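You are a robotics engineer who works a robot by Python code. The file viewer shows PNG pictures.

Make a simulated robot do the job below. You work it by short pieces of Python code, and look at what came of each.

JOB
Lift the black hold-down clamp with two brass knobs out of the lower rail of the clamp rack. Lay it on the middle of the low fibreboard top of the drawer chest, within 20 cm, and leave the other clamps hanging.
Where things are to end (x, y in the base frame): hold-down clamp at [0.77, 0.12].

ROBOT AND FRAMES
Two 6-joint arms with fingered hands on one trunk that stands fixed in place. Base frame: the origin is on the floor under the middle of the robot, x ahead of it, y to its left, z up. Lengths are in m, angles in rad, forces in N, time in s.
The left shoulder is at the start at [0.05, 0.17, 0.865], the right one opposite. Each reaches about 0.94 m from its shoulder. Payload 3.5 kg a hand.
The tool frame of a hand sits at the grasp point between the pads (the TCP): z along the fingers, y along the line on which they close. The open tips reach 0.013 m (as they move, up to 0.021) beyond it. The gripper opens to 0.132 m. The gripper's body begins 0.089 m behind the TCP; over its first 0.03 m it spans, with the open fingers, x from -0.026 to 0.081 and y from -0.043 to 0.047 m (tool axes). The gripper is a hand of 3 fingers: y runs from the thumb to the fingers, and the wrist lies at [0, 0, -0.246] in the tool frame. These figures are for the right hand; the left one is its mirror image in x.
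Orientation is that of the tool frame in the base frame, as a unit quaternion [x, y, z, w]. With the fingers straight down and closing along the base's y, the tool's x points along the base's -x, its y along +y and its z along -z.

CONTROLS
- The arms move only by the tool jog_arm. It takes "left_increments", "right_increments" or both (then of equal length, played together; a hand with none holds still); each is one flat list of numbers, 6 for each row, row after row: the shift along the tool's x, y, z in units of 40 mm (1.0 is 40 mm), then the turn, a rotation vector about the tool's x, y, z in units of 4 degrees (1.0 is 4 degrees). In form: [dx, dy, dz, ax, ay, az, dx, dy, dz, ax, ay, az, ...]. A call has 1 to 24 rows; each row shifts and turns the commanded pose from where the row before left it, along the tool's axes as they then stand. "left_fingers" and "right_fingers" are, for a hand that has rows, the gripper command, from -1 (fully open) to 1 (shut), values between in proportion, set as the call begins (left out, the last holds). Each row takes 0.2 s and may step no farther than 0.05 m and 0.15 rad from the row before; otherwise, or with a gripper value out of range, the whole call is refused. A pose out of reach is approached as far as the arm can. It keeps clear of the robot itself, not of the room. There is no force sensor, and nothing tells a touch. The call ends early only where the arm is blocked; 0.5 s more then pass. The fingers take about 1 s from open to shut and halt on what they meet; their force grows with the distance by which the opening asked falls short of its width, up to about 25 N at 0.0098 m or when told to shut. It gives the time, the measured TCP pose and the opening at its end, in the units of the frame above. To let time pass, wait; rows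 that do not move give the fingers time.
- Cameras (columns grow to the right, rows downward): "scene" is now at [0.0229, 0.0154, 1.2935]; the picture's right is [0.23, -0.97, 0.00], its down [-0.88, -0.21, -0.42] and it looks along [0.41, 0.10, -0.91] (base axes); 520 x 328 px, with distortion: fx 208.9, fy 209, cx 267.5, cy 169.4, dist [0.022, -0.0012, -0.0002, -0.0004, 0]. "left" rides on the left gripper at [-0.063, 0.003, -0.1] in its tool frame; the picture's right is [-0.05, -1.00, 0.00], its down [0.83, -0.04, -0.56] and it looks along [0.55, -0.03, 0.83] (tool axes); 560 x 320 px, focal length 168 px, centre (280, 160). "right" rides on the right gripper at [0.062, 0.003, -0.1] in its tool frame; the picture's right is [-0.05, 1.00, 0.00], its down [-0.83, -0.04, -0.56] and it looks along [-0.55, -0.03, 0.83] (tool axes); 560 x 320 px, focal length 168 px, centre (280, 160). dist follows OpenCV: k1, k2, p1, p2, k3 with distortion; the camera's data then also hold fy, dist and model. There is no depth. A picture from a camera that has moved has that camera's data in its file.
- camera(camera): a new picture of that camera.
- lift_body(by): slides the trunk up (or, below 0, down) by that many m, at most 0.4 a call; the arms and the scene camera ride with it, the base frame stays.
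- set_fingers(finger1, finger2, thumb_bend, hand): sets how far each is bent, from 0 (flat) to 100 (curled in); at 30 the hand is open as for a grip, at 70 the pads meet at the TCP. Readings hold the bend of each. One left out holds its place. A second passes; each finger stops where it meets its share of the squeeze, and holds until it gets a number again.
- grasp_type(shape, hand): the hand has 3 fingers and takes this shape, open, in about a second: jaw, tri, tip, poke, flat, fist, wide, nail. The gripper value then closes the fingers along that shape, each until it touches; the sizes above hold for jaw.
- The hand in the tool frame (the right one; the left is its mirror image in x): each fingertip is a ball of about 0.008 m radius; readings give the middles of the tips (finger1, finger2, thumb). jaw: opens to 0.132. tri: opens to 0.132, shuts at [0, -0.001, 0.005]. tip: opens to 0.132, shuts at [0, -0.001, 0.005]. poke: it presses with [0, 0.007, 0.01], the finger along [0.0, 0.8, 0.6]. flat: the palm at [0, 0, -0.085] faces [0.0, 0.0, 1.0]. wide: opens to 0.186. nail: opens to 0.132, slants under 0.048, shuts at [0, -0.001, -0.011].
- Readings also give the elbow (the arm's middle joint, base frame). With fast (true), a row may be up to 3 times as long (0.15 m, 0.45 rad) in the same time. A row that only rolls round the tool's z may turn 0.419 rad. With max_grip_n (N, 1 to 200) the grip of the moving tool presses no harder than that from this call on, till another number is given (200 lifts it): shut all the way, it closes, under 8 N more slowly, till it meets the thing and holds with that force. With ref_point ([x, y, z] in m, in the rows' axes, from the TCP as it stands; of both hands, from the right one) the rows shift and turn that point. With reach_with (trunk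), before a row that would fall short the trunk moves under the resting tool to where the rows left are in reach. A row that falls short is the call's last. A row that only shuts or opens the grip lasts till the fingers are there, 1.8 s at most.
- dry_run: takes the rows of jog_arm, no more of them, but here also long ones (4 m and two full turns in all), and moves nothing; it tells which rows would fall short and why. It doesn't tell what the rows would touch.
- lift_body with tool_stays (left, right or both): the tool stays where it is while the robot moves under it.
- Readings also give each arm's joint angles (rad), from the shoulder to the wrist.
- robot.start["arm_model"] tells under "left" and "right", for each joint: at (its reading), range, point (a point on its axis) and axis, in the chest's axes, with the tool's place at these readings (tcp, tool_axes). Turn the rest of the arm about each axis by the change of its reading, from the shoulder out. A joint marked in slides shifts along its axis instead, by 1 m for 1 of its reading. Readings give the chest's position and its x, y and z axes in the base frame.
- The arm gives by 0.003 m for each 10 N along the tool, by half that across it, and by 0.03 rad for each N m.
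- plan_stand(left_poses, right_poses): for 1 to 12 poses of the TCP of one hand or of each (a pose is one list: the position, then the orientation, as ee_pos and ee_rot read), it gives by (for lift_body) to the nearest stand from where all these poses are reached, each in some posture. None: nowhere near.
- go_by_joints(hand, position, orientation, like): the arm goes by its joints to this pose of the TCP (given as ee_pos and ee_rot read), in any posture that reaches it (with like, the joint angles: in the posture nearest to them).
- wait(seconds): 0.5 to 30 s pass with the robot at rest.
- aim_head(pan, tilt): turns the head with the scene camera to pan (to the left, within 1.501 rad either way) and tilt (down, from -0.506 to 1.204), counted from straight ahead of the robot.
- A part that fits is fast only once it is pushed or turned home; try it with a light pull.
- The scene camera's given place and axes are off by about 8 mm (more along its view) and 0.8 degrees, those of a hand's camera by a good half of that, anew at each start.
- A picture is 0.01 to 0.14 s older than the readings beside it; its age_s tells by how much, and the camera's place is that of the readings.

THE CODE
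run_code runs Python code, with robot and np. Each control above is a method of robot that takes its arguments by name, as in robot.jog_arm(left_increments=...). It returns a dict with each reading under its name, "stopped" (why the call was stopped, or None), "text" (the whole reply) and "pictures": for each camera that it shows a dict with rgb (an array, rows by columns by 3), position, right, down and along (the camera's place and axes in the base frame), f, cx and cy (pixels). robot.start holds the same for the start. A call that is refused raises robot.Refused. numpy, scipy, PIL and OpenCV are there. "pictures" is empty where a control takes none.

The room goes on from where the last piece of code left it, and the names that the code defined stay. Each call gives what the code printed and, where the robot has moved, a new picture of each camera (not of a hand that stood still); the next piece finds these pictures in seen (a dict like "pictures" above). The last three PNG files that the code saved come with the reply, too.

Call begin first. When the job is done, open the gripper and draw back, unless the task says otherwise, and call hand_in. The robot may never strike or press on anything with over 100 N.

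Request:
begin()

```text
The code runs in /workdir/runs/start0.
clock: 0.0
left_ee_pos: [0.3097, 0.4971, 0.5158]
left_ee_rot: [0.0, 1.0, 0.0, -0.001]
left_opening: 0.1321
left_shape: jaw
left_bend: [30.0, 30.0, 30.0]
left_fingertips: [[-0.0122, 0.0736, 0.005], [0.0123, 0.0738, 0.0047], [0.0005, -0.0751, 0.0038]]
left_joint angles: [0.901, 1.333, 0.0, 0.01, 0.0, -1.333, 0.67]
left_elbow: [0.2485, 0.4211, 0.7863]
right_ee_pos: [0.6462, -0.173, 0.6455]
right_ee_rot: [0.0, 1.0, -0.001, 0.0]
right_opening: 0.132
right_shape: jaw
right_bend: [30.0, 30.0, 30.0]
right_fingertips: [[0.0125, 0.0737, 0.0051], [-0.0113, 0.0739, 0.0054], [0.0001, -0.0746, 0.0033]]
right_joint angles: [0.007, 1.618, 0.0, 0.176, 0.0, -1.618, -1.578]
right_elbow: [0.548, -0.1706, 0.8886]
trunk travel left (down, up): [-0.35, 0.36]
chest position: [0.0011, -0.0005, 0.864]
chest axes: [[1.0, 0.0004, 0.0], [-0.0004, 1.0, -0.0004], [0.0, 0.0004, 1.0]]
head pan, tilt: [0.234, 1.14]
at 0 s; pictures: scene, right, left
```

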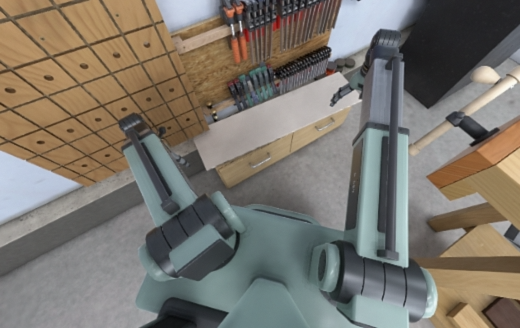

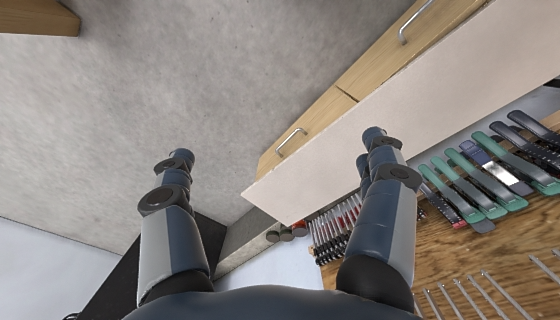

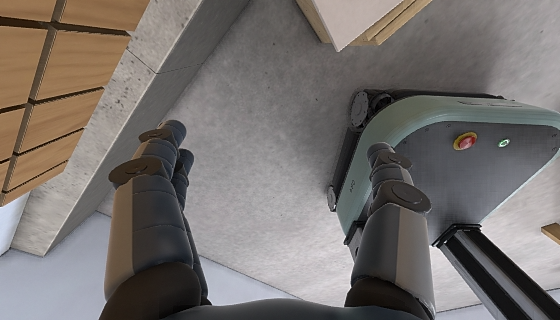

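```python
import cv2, json
from PIL import Image
print(robot.start.keys())
for k,p in robot.start['pictures'].items():
    print(k, {a:b for a,b in p.items() if a!='rgb'})
print(robot.start['arm_model'])
def save(p,name,scale=3,crop=None):
    im=p['rgb']
    if crop: im=im[crop[1]:crop[3],crop[0]:crop[2]]
    im=cv2.resize(np.asarray(im),None,fx=scale,fy=scale,interpolation=cv2.INTER_CUBIC)
    Image.fromarray(im).save(name)
save(robot.start['pictures']['scene'],'s0.png',5,(160,0,400,200))
```

```text
dict_keys(['stopped', 'text', 'clock', 'left_ee_pos', 'left_ee_rot', 'left_opening', 'left_shape', 'left_bend', 'left_fingertips', 'left_joint angles', 'left_elbow', 'right_ee_pos', 'right_ee_rot', 'right_opening', 'right_shape', 'right_bend', 'right_fingertips', 'right_joint angles', 'right_elbow', 'trunk travel left (down, up)', 'chest position', 'chest axes', 'head pan, tilt', 'pictures', 'arm_model'])
scene {'position': array([0.0229, 0.0154, 1.2935]), 'right': array([ 2.314e-01, -9.729e-01,  4.000e-04]), 'down': array([-0.8841, -0.2104, -0.4173]), 'along': array([ 0.406 ,  0.0962, -0.9088]), 'f': 208.9, 'cx': 267.5, 'cy': 169.4, 'fy': 209.0, 'dist': array([ 0.022 , -0.0012, -0.0002, -0.0004,  0.    ]), 'model': 'radial', 'age_s': 0.036}
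right {'position': array([ 0.5849, -0.1686,  0.7442]), 'right': array([ 5.160e-02,  9.987e-01, -3.000e-04]), 'down': array([ 0.8302, -0.0426,  0.5557]), 'along': array([ 0.555 , -0.029 , -0.8314]), 'f': 168.5, 'cx': 280.0, 'cy': 160.0, 'age_s': 0.021}
left {'position': array([0.3716, 0.5031, 0.6159]), 'right': array([ 5.210e-02, -9.986e-01, -7.000e-04]), 'down': array([-0.8303, -0.0438,  0.5556]), 'along': array([-0.5549, -0.0284, -0.8314]), 'f': 168.5, 'cx': 280.0, 'cy': 160.0, 'age_s': 0.018}
{'left': {'at': [0.90076, 1.33291, 0.0, 0.01065, 0.0, -1.33273, 0.67003], 'range': [[-1.8675, 1.8675], [0.66323, 2.40855], [0.0, 0.0], [0.0, 0.27925], [-2.86234, 2.86234], [-2.00713, 2.00713], [-3.00197, 3.00197]], 'point': [[0.05, 0.1697, -0.1292], [0.05, 0.1697, 0.0008], [0.231, 0.3982, -0.0699], [0.2495, 0.4216, -0.0771], [0.2495, 0.4216, -0.0771], [0.3099, 0.4978, -0.1006], [0.3099, 0.4978, -0.1656]], 'axis': [[0.0, -0.0004, 1.0], [0.7839, -0.6209, -0.0002], [0.0, 0.0, 0.0], [0.6034, 0.7619, -0.2355], [-0.6034, -0.7619, 0.2355], [0.7838, -0.621, -0.0003], [0.0, -0.0004, 1.0]], 'slides': [False, False, False, True, False, False, False], 'tcp': [0.3099, 0.4979, -0.347], 'tool_axes': [[-1.0, 0.0, 0.0], [0.0, 1.0, 0.0004], [0.0, 0.0004, -1.0]]}, 'right': {'at': [0.00628, 1.61705, 0.0, 0.17715, 0.0, -1.61705, -1.57743], 'range': [[-1.8675, 1.8675], [0.66323, 2.40855], [0.0, 0.0], [0.0, 0.27925], [-2.86234, 2.86234], [-2.00713, 2.00713], [-3.00197, 3.00197]], 'point': [[0.05, -0.1703, -0.1294], [0.05, -0.1703, 0.0006], [0.3497, -0.1722, 0.0145], [0.5466, -0.1734, 0.0236], [0.5466, -0.1734, 0.0236], [0.6465, -0.1741, 0.0283], [0.6465, -0.174, -0.0367]], 'axis': [[0.0, 0.0004, -1.0], [-0.0062, -1.0, -0.0004], [0.0, 0.0, 0.0], [0.9989, -0.0063, 0.0463], [0.9989, -0.0063, 0.0463], [-0.0063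, -1.0, -0.0003], [0.0, 0.0003, -1.0]], 'slides': [False, False, False, True, False, False, False], 'tcp': [0.6465, -0.174, -0.2181], 'tool_axes': [[-1.0, -0.0004, 0.0], [-0.0004, 1.0, 0.0003], [0.0, 0.0003, -1.0]]}}
at 0 s; pictures: s0.png
```

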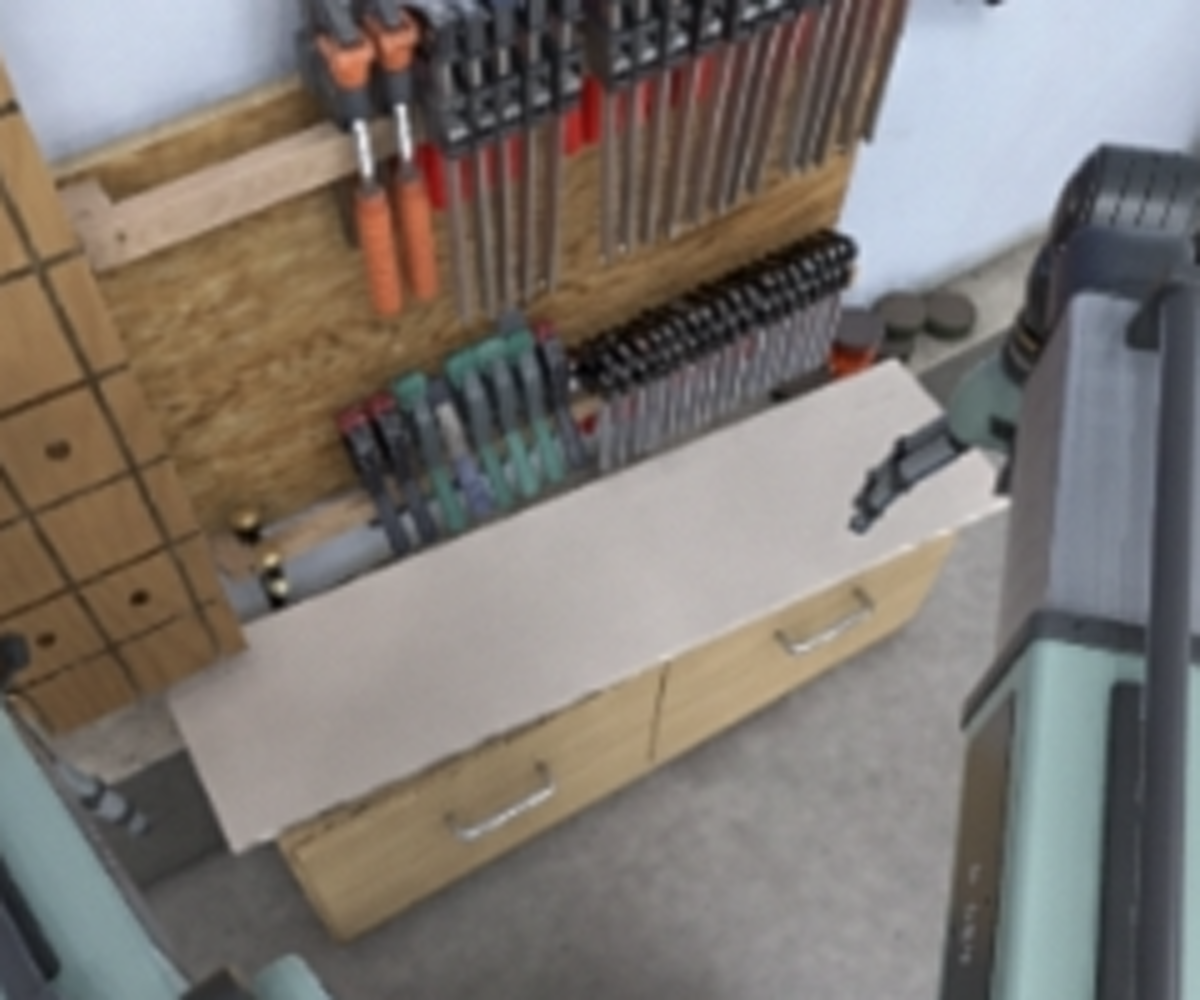

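```python
from scipy.spatial.transform import Rotation as R
def ray(p,u,v):
    if 'dist' in p:
        K=np.array([[p['f'],0,p['cx']],[0,p.get('fy',p['f']),p['cy']],[0,0,1]])
        x,y=cv2.undistortPoints(np.array([[[u,v]]],float),K,np.array(p['dist']))[0,0]
    else:
        x,y=(u-p['cx'])/p['f'],(v-p['cy'])/p['f']
    d=np.array(p['along'])+x*np.array(p['right'])+y*np.array(p['down'])
    return np.array(p['position']),d/np.linalg.norm(d)
def proj(p,X):
    X=np.atleast_2d(np.array(X,float))-p['position']
    c=np.stack([X@p['right'],X@p['down'],X@p['along']],1)
    if 'dist' in p:
        K=np.array([[p['f'],0,p['cx']],[0,p.get('fy',p['f']),p['cy']],[0,0,1]])
        return cv2.projectPoints(c,np.zeros(3),np.zeros(3),K,np.array(p['dist']))[0][:,0]
    return np.stack([p['cx']+p['f']*c[:,0]/c[:,2],p['cy']+p['f']*c[:,1]/c[:,2]],1)
def atz(p,u,v,z):
    o,d=ray(p,u,v); return o+d*(z-o[2])/d[2]
def tri(obs):
    A=np.zeros((3,3));b=np.zeros(3)
    for p,u,v in obs:
        o,d=ray(p,u,v);M=np.eye(3)-np.outer(d,d);A+=M;b+=M@o
    X=np.linalg.solve(A,b)
    return X,[np.round(proj(p,X)[0]-[u,v],1) for p,u,v in obs]
np.set_printoptions(precision=4,suppress=True)
S0=robot.start['pictures']['scene'];R0=robot.start['pictures']['right'];L0=robot.start['pictures']['left']
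def sc(x,y): return (160+(x+.5)/5-.5,(y+.5)/5-.5)
print('chest right front corner',tri([(S0,*sc(1010,505)),(R0,242,195)]))
print('chest right back corner',tri([(S0,*sc(893,360)),(R0,287,226)]))
print('chest left front corner',tri([(S0,*sc(235,852)),(L0,338,51)]))
r=robot.aim_head(pan=0.55,tilt=0.8)
print(r['text'])
S1=robot.camera(camera='scene')['pictures']['scene']
save(S1,'s1.png',3)
```

```text
chest right front corner (array([ 0.6398, -0.1912,  0.6932]), [array([-1.1,  0.6]), array([-7.1,  6.8])])
chest right back corner (array([ 1.3467, -0.1773,  0.2248]), [array([-1.1,  1.2]), array([-0.9,  1.8])])
chest left front corner (array([0.3753, 0.4183, 0.3291]), [array([-0.6,  0.6]), array([ 2.1, -2.9])])
clock: 1.2
left_ee_pos: [0.3098, 0.4972, 0.5159]
left_ee_rot: [0.0, 1.0, 0.0, -0.001]
left_opening: 0.1321
left_shape: jaw
left_bend: [30.0, 30.0, 30.0]
left_fingertips: [[-0.0122, 0.0736, 0.005], [0.0123, 0.0738, 0.0047], [0.0005, -0.0751, 0.0038]]
left_joint angles: [0.902, 1.333, 0.0, 0.01, 0.0, -1.333, 0.67]
left_elbow: [0.2485, 0.4211, 0.7863]
right_ee_pos: [0.6461, -0.1733, 0.6457]
right_ee_rot: [0.0, 1.0, -0.001, 0.0]
right_opening: 0.132
right_shape: jaw
right_bend: [30.0, 30.0, 30.0]
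right_fingertips: [[0.0125, 0.0737, 0.0051], [-0.0113, 0.0739, 0.0054], [0.0001, -0.0746, 0.0033]]
right_joint angles: [0.005, 1.618, 0.0, 0.176, 0.0, -1.618, -1.578]
right_elbow: [0.548, -0.1706, 0.8886]
trunk travel left (down, up): [-0.35, 0.36]
chest position: [0.0011, -0.0005, 0.864]
chest axes: [[1.0, 0.0, 0.0], [0.0, 1.0, -0.0004], [0.0, 0.0004, 1.0]]
head pan, tilt: [0.548, 0.801]
at 1 s; pictures: scene, s1.png
```

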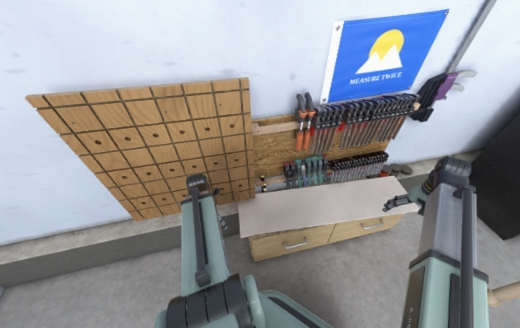

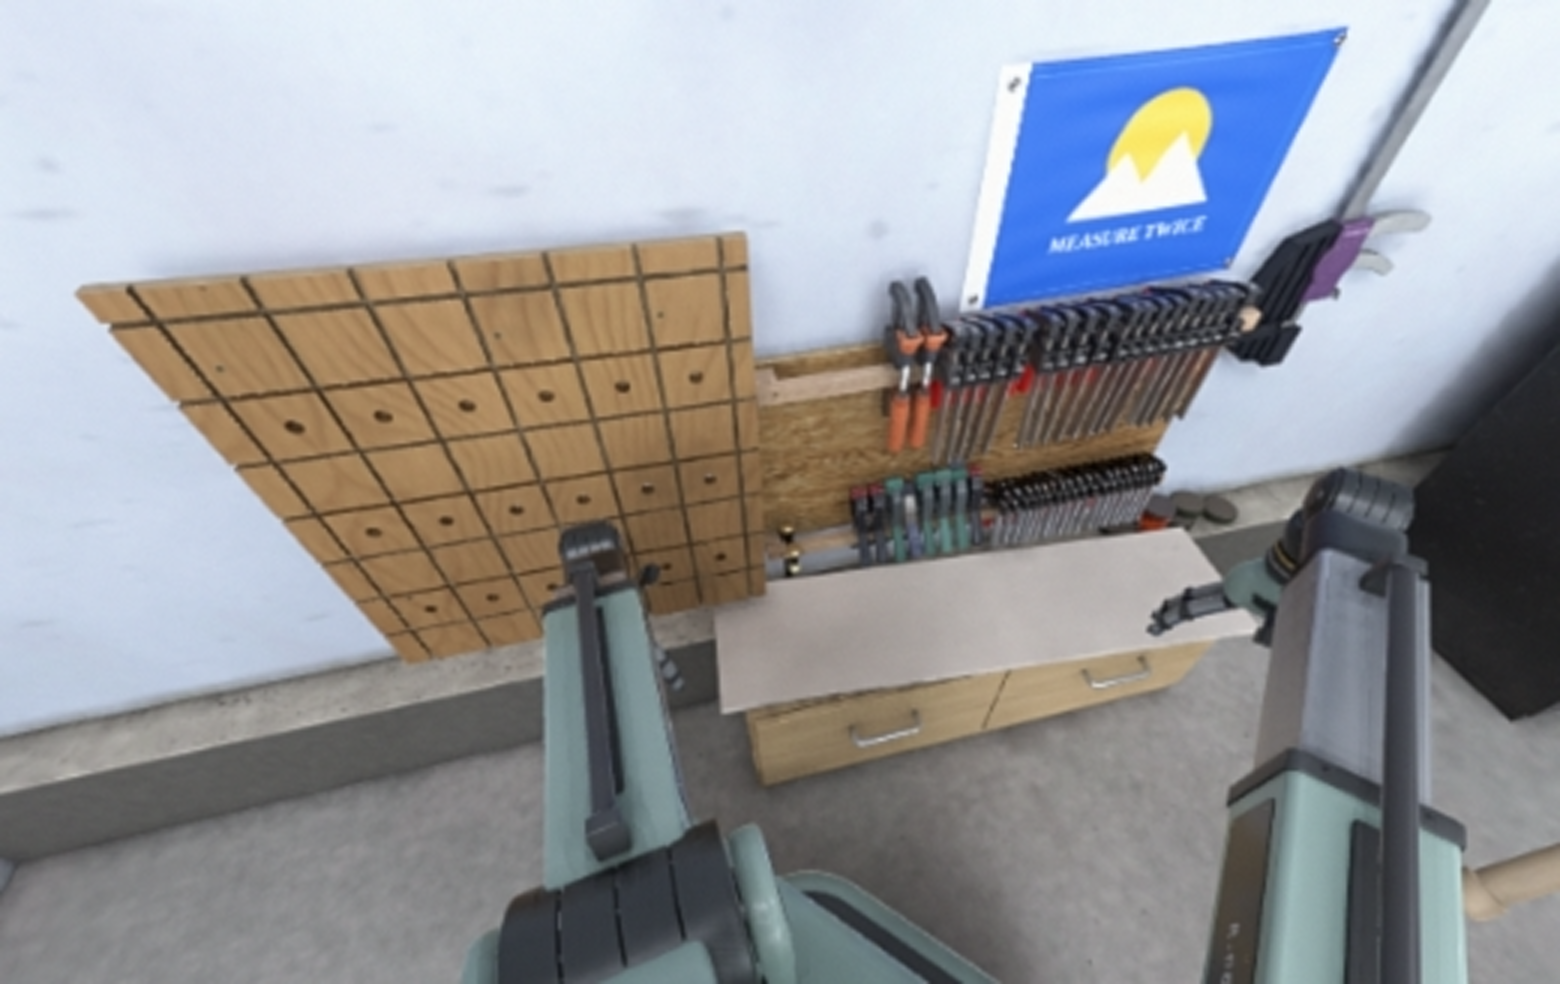

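```python
r=robot.lift_body(by=0.2)
print(r['text'])
S2=robot.camera(camera='scene')['pictures']['scene']
R2=robot.camera(camera='right')['pictures']['right']
L2=robot.camera(camera='left')['pictures']['left']
save(S2,'s2.png',3)
save(R2,'r2.png',3)
save(R0,'r0.png',3)
```

```text
clock: 4.1
left_ee_pos: [0.3097, 0.4978, 0.7152]
left_ee_rot: [0.0, 1.0, 0.0, -0.001]
left_opening: 0.1321
left_shape: jaw
left_bend: [30.0, 30.0, 30.0]
left_fingertips: [[-0.0122, 0.0736, 0.005], [0.0123, 0.0738, 0.0047], [0.0005, -0.0751, 0.0038]]
left_joint angles: [0.902, 1.328, 0.0, 0.01, 0.0, -1.33, 0.668]
left_elbow: [0.2495, 0.4213, 0.9882]
right_ee_pos: [0.6464, -0.1739, 0.8455]
right_ee_rot: [0.0, 1.0, -0.001, 0.0]
right_opening: 0.132
right_shape: jaw
right_bend: [30.0, 30.0, 30.0]
right_fingertips: [[0.0125, 0.0737, 0.0051], [-0.0113, 0.0739, 0.0054], [0.0001, -0.0746, 0.0033]]
right_joint angles: [0.007, 1.614, 0.0, 0.176, 0.0, -1.614, -1.578]
right_elbow: [0.5453, -0.1713, 1.0853]
trunk travel left (down, up): [-0.55, 0.16]
chest position: [0.0005, 0.0004, 1.0641]
chest axes: [[1.0, 0.0, 0.0], [0.0, 1.0, -0.0004], [0.0, 0.0004, 1.0]]
head pan, tilt: [0.548, 0.801]
at 4 s; pictures: scene, right, left, s2.png, r2.png, r0.png
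```

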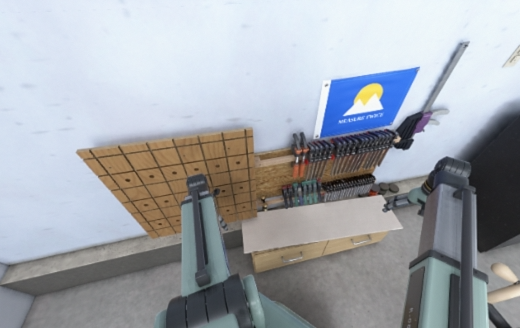

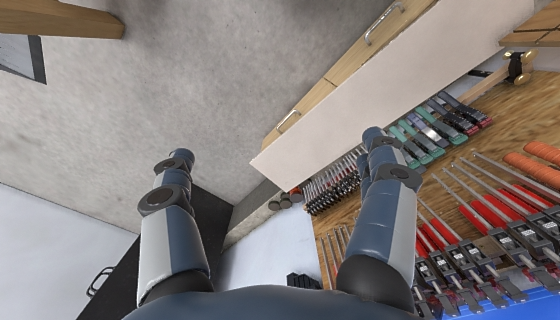

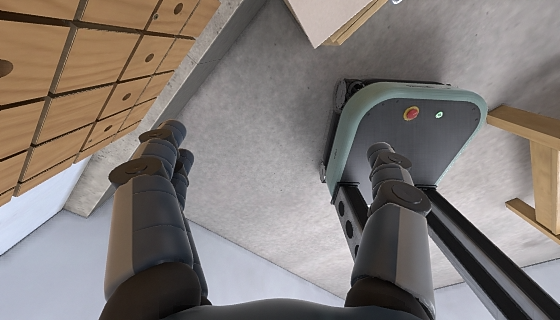

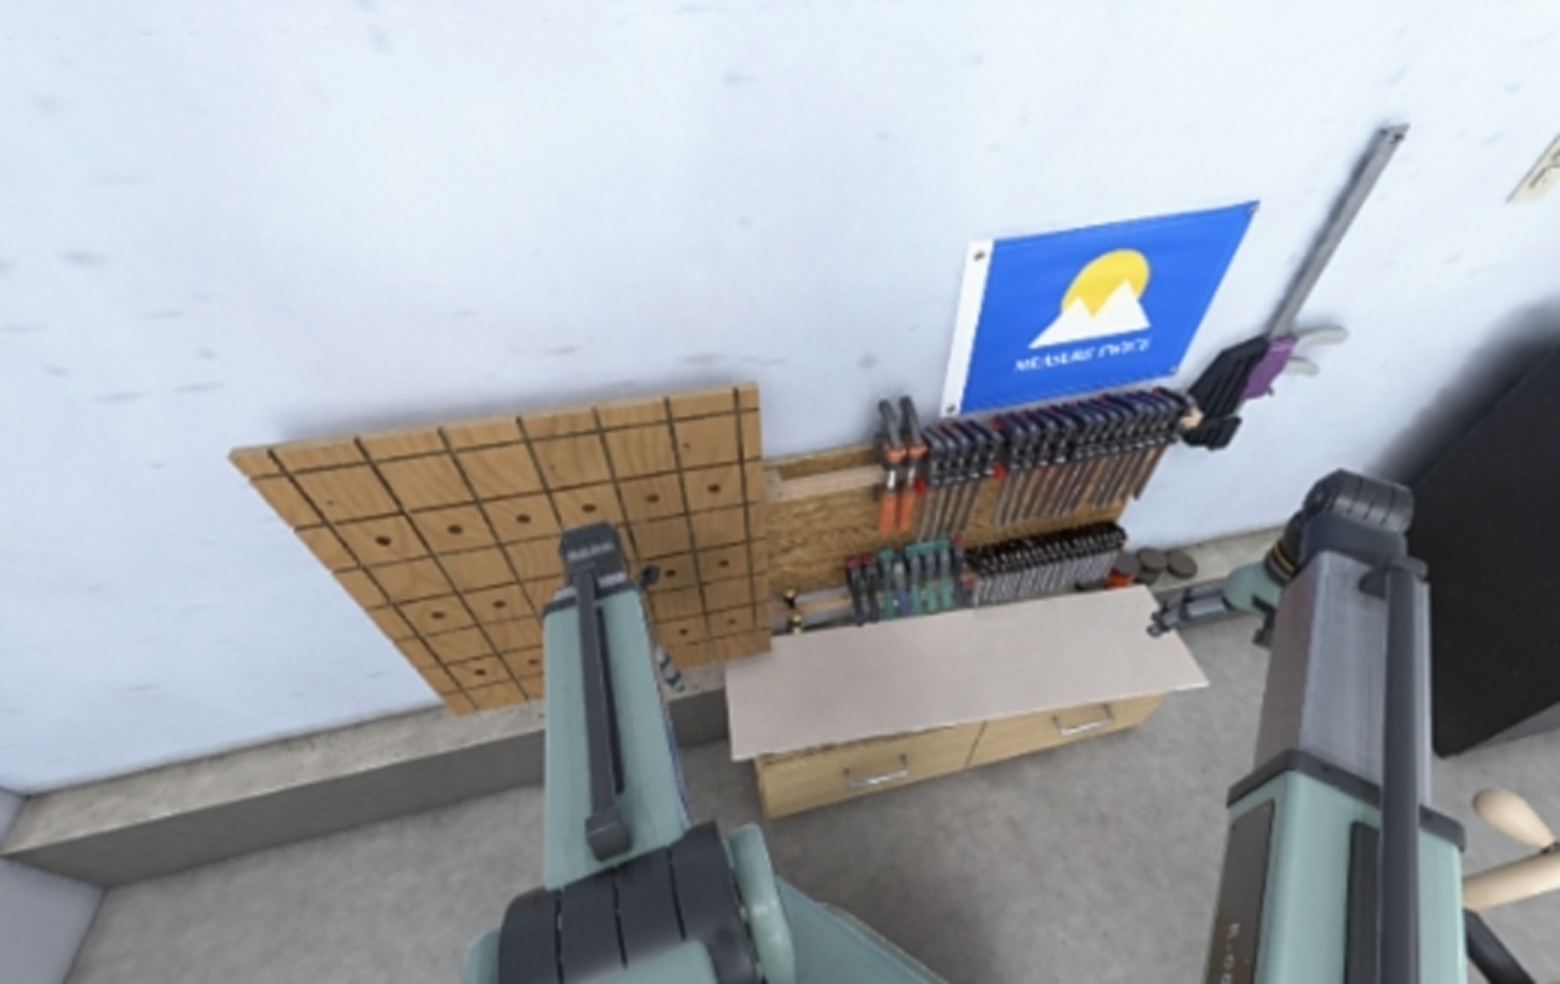

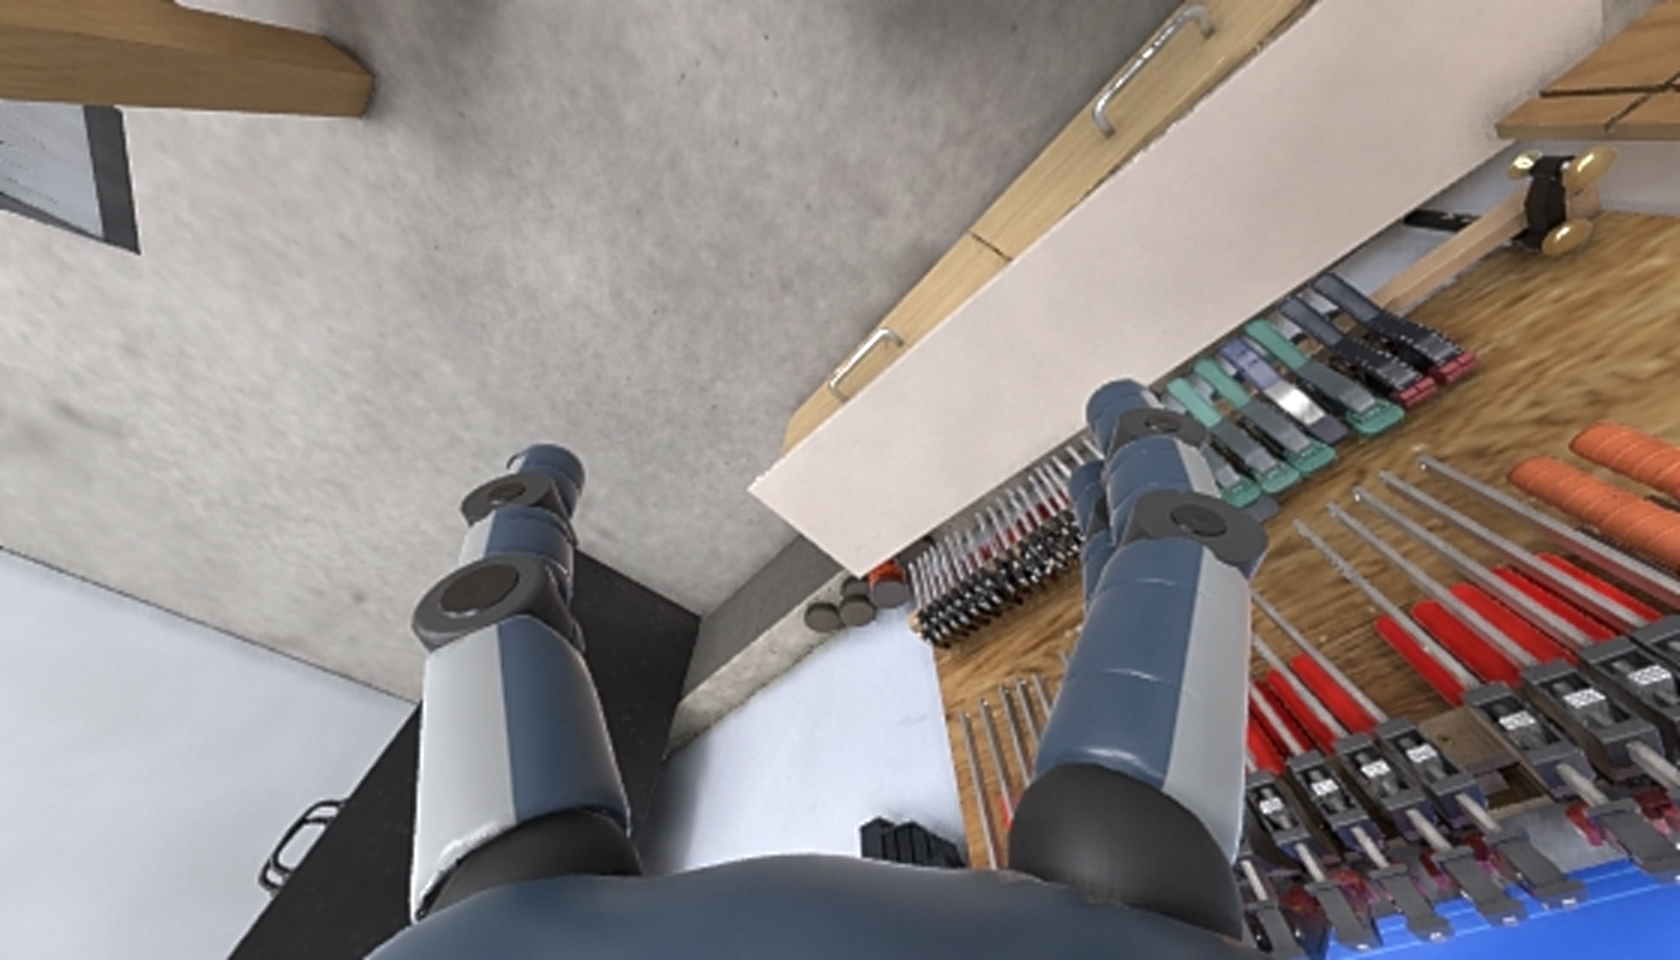

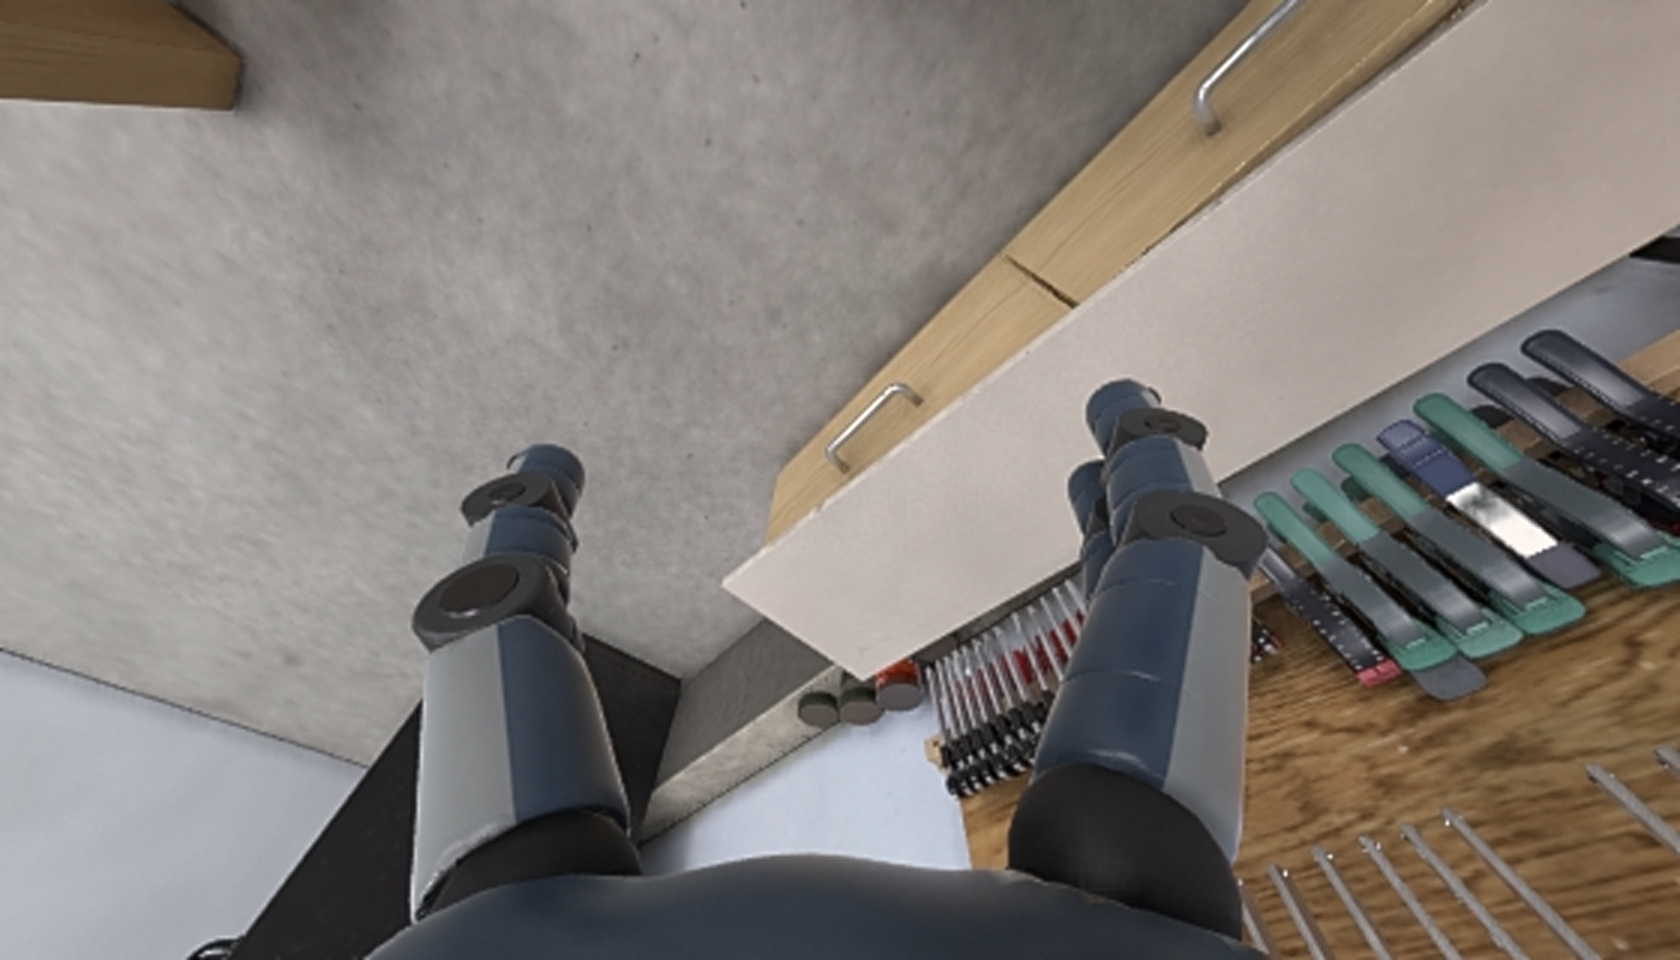

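```python
def u3(x,y,s=3,o=(0,0)): return (o[0]+(x+.5)/s-.5,o[1]+(y+.5)/s-.5)
pts={}
pts['RF']=tri([(S2,*u3(1208,685)),(R0,*u3(722,584)),(R2,*u3(748,488))])
pts['RB']=tri([(S2,*u3(1147,587)),(S1,*u3(1181,529)),(R0,*u3(863,680)),(R2,*u3(858,577))])
pts['LF']=tri([(S2,*u3(733,759)),(S1,*u3(722,713)),(L0,338,51),(L2,315,48)])
pts['LB']=tri([(S2,*u3(725,661)),(S1,*u3(714,606))])
pts['boardBR']=tri([(S2,*u3(771,651)),(S1,*u3(766,595)),(R2,*u3(1497,128))])
pts['boardTR']=tri([(S2,*u3(757,385)),(S1,*u3(745,235))])
pts['boardTL']=tri([(S2,*u3(230,457)),(S1,*u3(78,292))])
pts['boardBL']=tri([(S2,*u3(456,714)),(S1,*u3(405,662))])
pts['knobA']=tri([(S2,*u3(790,596)),(S1,*u3(787,532)),(R2,*u3(1566,237))])
pts['knobB']=tri([(S2,*u3(796,620)),(S1,*u3(793,555)),(R2,*u3(1589,170))])
pts['knobC']=tri([(S2,*u3(796,629)),(S1,*u3(794,568)),(R2,*u3(1524,165))])
for k,v in pts.items(): print(k,v)
save(R2,'r2c.png',10,(450,20,560,120))
save(S1,'s1c.png',12,(235,155,315,215))
```

```text
RF (array([ 1.0074, -0.3289,  0.3283]), [array([-0.4,  2.3]), array([-0.1,  2.1]), array([0.8, 1.5])])
RB (array([ 1.2329, -0.1731,  0.3046]), [array([-1.2,  1.3]), array([-0.4,  1.8]), array([-0.6,  1.9]), array([0.4, 3. ])])
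LF (array([0.378 , 0.4179, 0.33  ]), [array([-0.9,  1. ]), array([-0.5, -0.1]), array([ 3. , -5.3]), array([ 0.8, -0.7])])
LB (array([0.5432, 0.5539, 0.3353]), [array([-0.2,  0.1]), array([ 0.3, -0.1])])
boardBR (array([0.6089, 0.4789, 0.3397]), [array([-0.1,  0.7]), array([0.3, 0.7]), array([1.9, 2.1])])
boardTR (array([0.6107, 0.4732, 1.0259]), [array([-0.3,  0. ]), array([ 0.4, -0. ])])
boardTL (array([0.1625, 0.898 , 1.0347]), [array([-0.5,  0.2]), array([ 0.7, -0.2])])
boardBL (array([0.1645, 0.909 , 0.3745]), [array([-0.5,  0.5]), array([ 0.7, -0.5])])
knobA (array([0.6904, 0.481 , 0.4436]), [array([-0.2,  0.4]), array([0.2, 0.5]), array([1.2, 1.6])])
knobB (array([0.6339, 0.4313, 0.4664]), [array([-0.3,  0.2]), array([0.4, 0.3]), array([0.9, 1. ])])
knobC (array([0.6358, 0.4318, 0.4241]), [array([-0.1,  0.9]), array([0.2, 0.7]), array([2.3, 2.8])])
at 4 s; pictures: r2c.png, s1c.png
```

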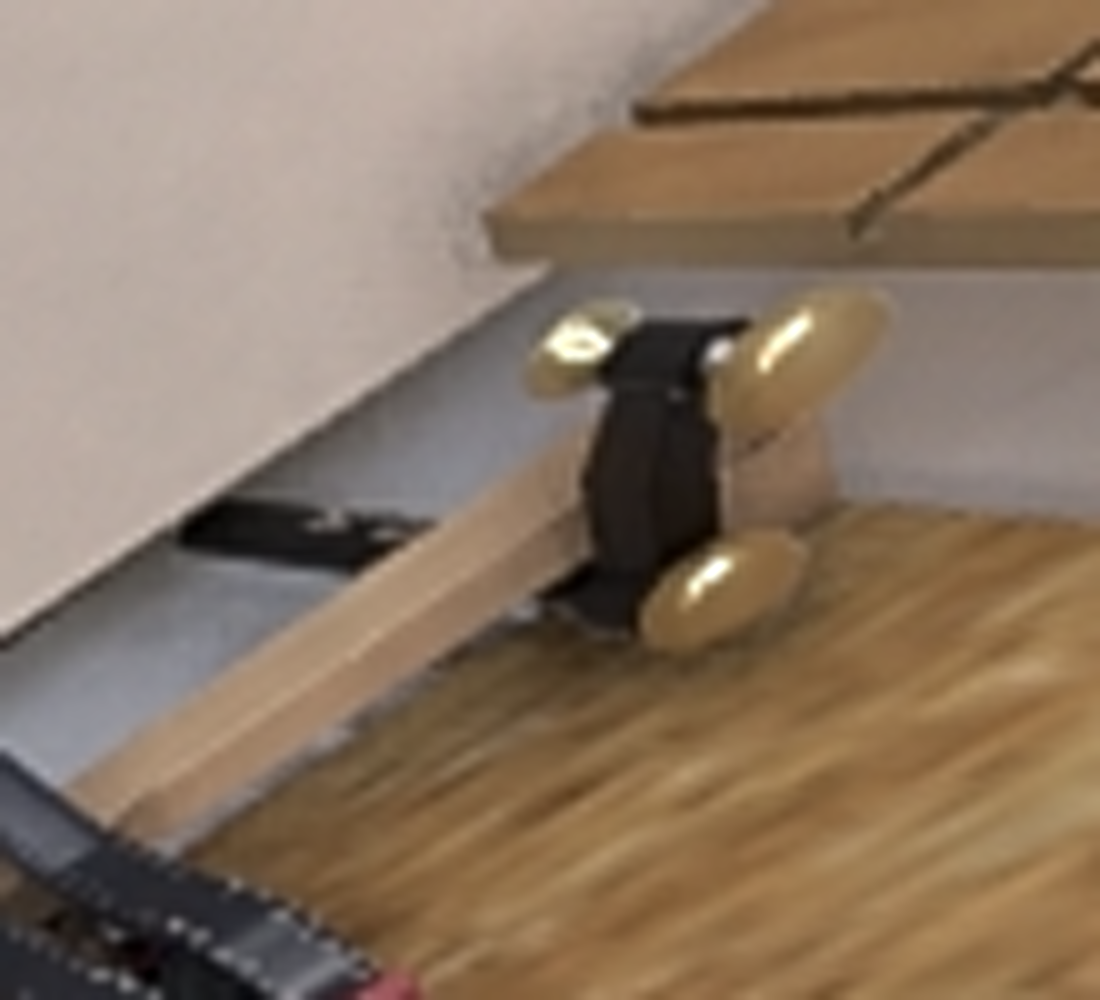

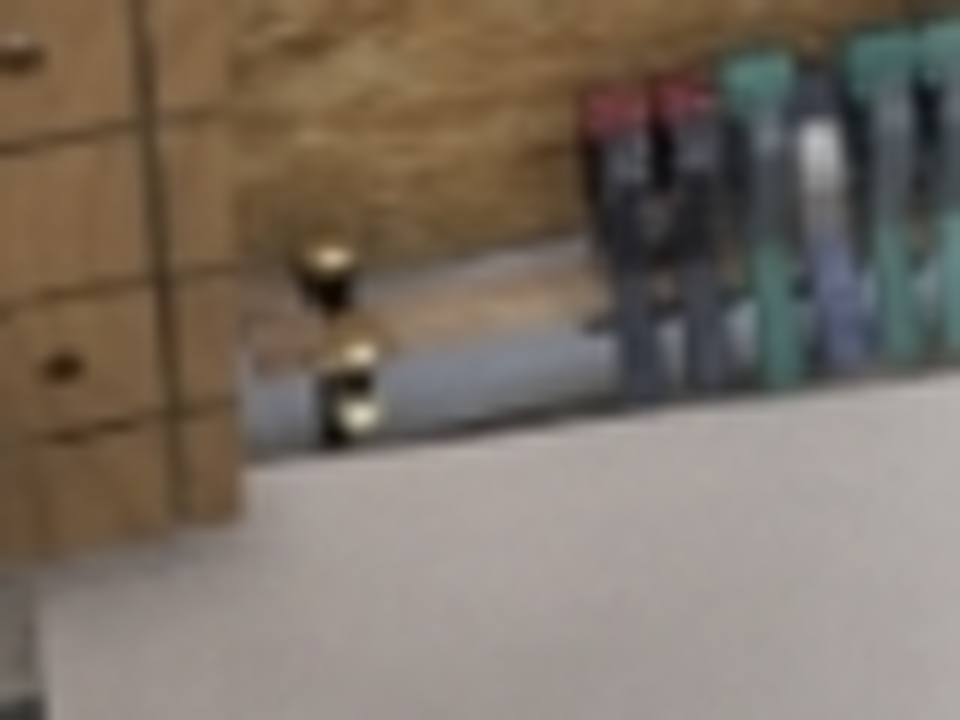

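```python
th=np.radians(40.5)
N=np.array([np.cos(th),np.sin(th),0]);A=np.array([np.sin(th),-np.cos(th),0]);Z=np.array([0,0,1.])
def W(a,n,z): return a*A+n*N+z*Z
def toW(X): X=np.array(X);return np.array([X@A,X@N,X@Z])
for k,v in pts.items(): print(k,toW(v[0]))
state={}
def upd(r):
    for k,v in r.items():
        if k not in('pictures','text'): state[k]=v
    return r
upd(r)
def pose(h): return np.array(state[h+'_ee_pos']),R.from_quat(state[h+'_ee_rot'])
def rows_to(p0,R0_,p1,R1_,step=0.03,astep=0.1,nmin=1):
    rv=(R0_.inv()*R1_).as_rotvec()
    n=int(max(nmin,np.ceil(np.linalg.norm(p1-p0)/step),np.ceil(np.linalg.norm(rv)/astep)))
    rows=[];Rc=R0_
    for i in range(n):
        d=Rc.inv().apply((p1-p0)/n)
        rows.append(list(d/0.04)+list(np.degrees(rv/n)/4))
        Rc=Rc*R.from_rotvec(rv/n)
    return rows
def flat(rows): return [float(x) for r_ in rows for x in r_]
def brief(h):
    p,Rr=pose(h)
    print(h,'pos',p,'W',toW(p),'axesW x',toW(Rr.apply([1,0,0])),'y',toW(Rr.apply([0,1,0])),'z',toW(Rr.apply([0,0,1])),'open',state[h+'_opening'],'q',state[h+'_joint angles'],'chest z',state['chest position'][2],'stopped',state.get('stopped'))
def move(h,p1,R1_=None,step=0.03,astep=0.1,dry=False,nmin=1,**kw):
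    p0,R0_=pose(h)
    if R1_ is None:R1_=R0_
    rows=rows_to(p0,R0_,np.array(p1,float),R1_,step,astep,nmin)
    if dry:
        rows=rows_to(p0,R0_,np.array(p1,float),R1_,max(step,0.04),max(astep,0.14))
        r=robot.dry_run(**{h+'_increments':flat(rows)});print(r['text']);return r
    for i in range(0,len(rows),24):
        r=upd(robot.jog_arm(**{h+'_increments':flat(rows[i:i+24])},**kw))
        if r['stopped']: print('STOPPED',r['stopped']);break
    brief(h);return r
def Rzx(z,x):
    z=np.array(z,float);z/=np.linalg.norm(z);x=np.array(x,float);x=x-z*(x@z);x/=np.linalg.norm(x)
    return R.from_matrix(np.stack([x,np.cross(z,x),z],1))
def Rt(phi,yaw=0):
    phi=np.radians(phi);y=np.radians(yaw);n=N*np.cos(y)-A*np.sin(y)
    return Rzx(n*np.cos(phi)-Z*np.sin(phi),-n*np.sin(phi)-Z*np.cos(phi))
def cam(c): return robot.camera(camera=c)['pictures'][c]
move('left',W(0.12,0.62,0.72),Rt(40),dry=True)
```

```text
RF [0.9043 0.5524 0.3283]
RB [0.9323 0.825  0.3046]
LF [-0.0723  0.5589  0.33  ]
LB [-0.0684  0.7728  0.3353]
boardBR [0.0313 0.774  0.3397]
boardTR [0.0368 0.7717 1.0259]
boardTL [-0.5773  0.7067  1.0347]
boardBL [-0.5844  0.7155  0.3745]
knobA [0.0826 0.8374 0.4436]
knobB [0.0837 0.7621 0.4664]
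knobC [0.0846 0.7639 0.4241]
left hand would fall short: row 1, 2, 3, 4, 5, 6, 7, 8 (row 1: joint 3 at its end (1 is at the shoulder); short by 0.024 m and 0.087 rad; the last pose is in reach with the trunk moved by 0.05 m; with reach_with the robot looks for a place from which the rows are in reach)
left fingertips at the last pose, as now bent (base frame): [[0.51, 0.375, 0.728], [0.499, 0.365, 0.71], [0.6, 0.256, 0.72]]
at 4 s; pictures: scene
```

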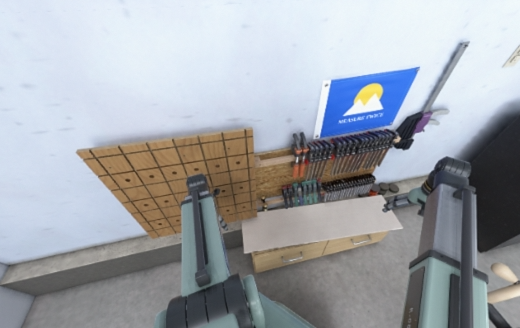

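```python
def reach(h,p,Rr,cz=None):
    if cz is None: cz=state['chest position'][2]
    sh=np.array([0.05,0.17 if h=='left' else -0.17,cz+0.001])
    w=np.array(p)-0.246*Rr.apply([0,0,1]);d=w-sh;L=np.linalg.norm(d)
    return dict(L=round(L,3),pitch=round(np.degrees(np.arcsin(d[2]/L)),1),bend=round(np.degrees(np.arccos(d@Rr.apply([0,0,1])/L)),1),wristW=toW(w))
print(reach('left',*pose('left')))
print(reach('left',W(-0.02,0.6,0.715),Rt(90)))
print(reach('left',W(0.14,0.6,0.715),Rt(90)))
print(reach('left',W(0.12,0.65,0.58),Rt(50)))
move('left',W(-0.02,0.6,0.715),Rt(90,-20),dry=True)
move('left',W(-0.02,0.6,0.715),Rt(90,-20))
move('left',W(0.14,0.6,0.70),Rt(85))
```

```text
{'L': np.float64(0.431), 'pitch': np.float64(-13.9), 'bend': np.float64(76.1), 'wristW': array([-0.1771,  0.5592,  0.9612])}
{'L': np.float64(0.47), 'pitch': np.float64(-12.8), 'bend': np.float64(77.2), 'wristW': array([-0.02 ,  0.6  ,  0.961])}
{'L': np.float64(0.52), 'pitch': np.float64(-11.5), 'bend': np.float64(78.5), 'wristW': array([0.14 , 0.6  , 0.961])}
{'L': np.float64(0.503), 'pitch': np.float64(-36.1), 'bend': np.float64(27.0), 'wristW': array([0.12  , 0.4919, 0.7684])}
every row is in reach
left fingertips at the last pose, as now bent (base frame): [[0.429, 0.479, 0.712], [0.406, 0.47, 0.712], [0.47, 0.335, 0.713]]
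left pos [0.4453 0.4053 0.7173] W [-0.019   0.6018  0.7173] axesW x [-0.3438 -0.9391 -0.0004] y [-0.9391  0.3438  0.002 ] z [-0.0017  0.001  -1.    ] open 0.1321 q [0.534, 1.354, 0.0, 0.051, -0.002, -1.351, 1.393] chest z 1.064 stopped None
left pos [0.5443 0.2832 0.6991] W [0.1381 0.5978 0.6991] axesW x [ 0.0008 -0.9959 -0.0903] y [-1.     -0.0004 -0.0035] z [ 0.0035  0.0903 -0.9959] open 0.1321 q [0.204, 1.33, 0.0, 0.084, -0.042, -1.248, 2.086] chest z 1.064 stopped None
at 8 s; pictures: scene, left
```

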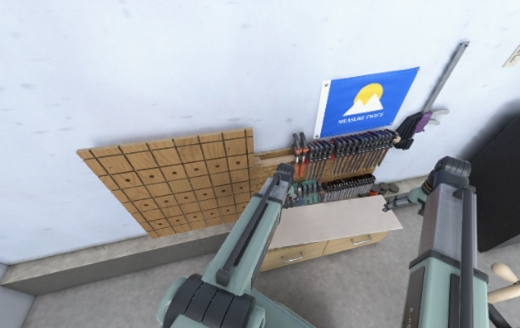

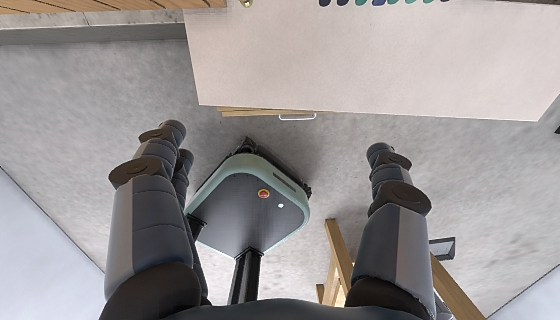

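```python
La=cam('left')
move('left',W(0.14,0.66,0.76),Rt(45))
upd(robot.lift_body(by=-0.2));brief('left');brief('right')
L3=cam('left');save(L3,'l3.png',3)
```

```text
left pos [0.594  0.3221 0.7625] W [0.1408 0.6609 0.7625] axesW x [ 0.0001 -0.7105 -0.7037] y [-1.     -0.0039  0.0038] z [-0.0054  0.7037 -0.7104] open 0.1321 q [0.094, 1.272, 0.0, 0.014, -0.675, -0.714, 2.58] chest z 1.064 stopped None
left pos [0.5939 0.3237 0.5638] W [0.1396 0.6618 0.5638] axesW x [-0.0006 -0.71   -0.7042] y [-1.     -0.0046  0.0055] z [-0.0072  0.7042 -0.71  ] open 0.1321 q [0.094, 1.274, 0.0, 0.014, -0.675, -0.716, 2.578] chest z 0.8656 stopped None
right pos [ 0.647  -0.1731  0.6458] W [0.5518 0.3796 0.6458] axesW x [-0.6494 -0.7604  0.    ] y [-0.7604  0.6494 -0.002 ] z [ 0.0015 -0.0013 -1.    ] open 0.132 q [0.007, 1.618, 0.0, 0.178, 0.0, -1.616, -1.578] chest z 0.8656 stopped None
at 13 s; pictures: scene, right, left, l3.png
```

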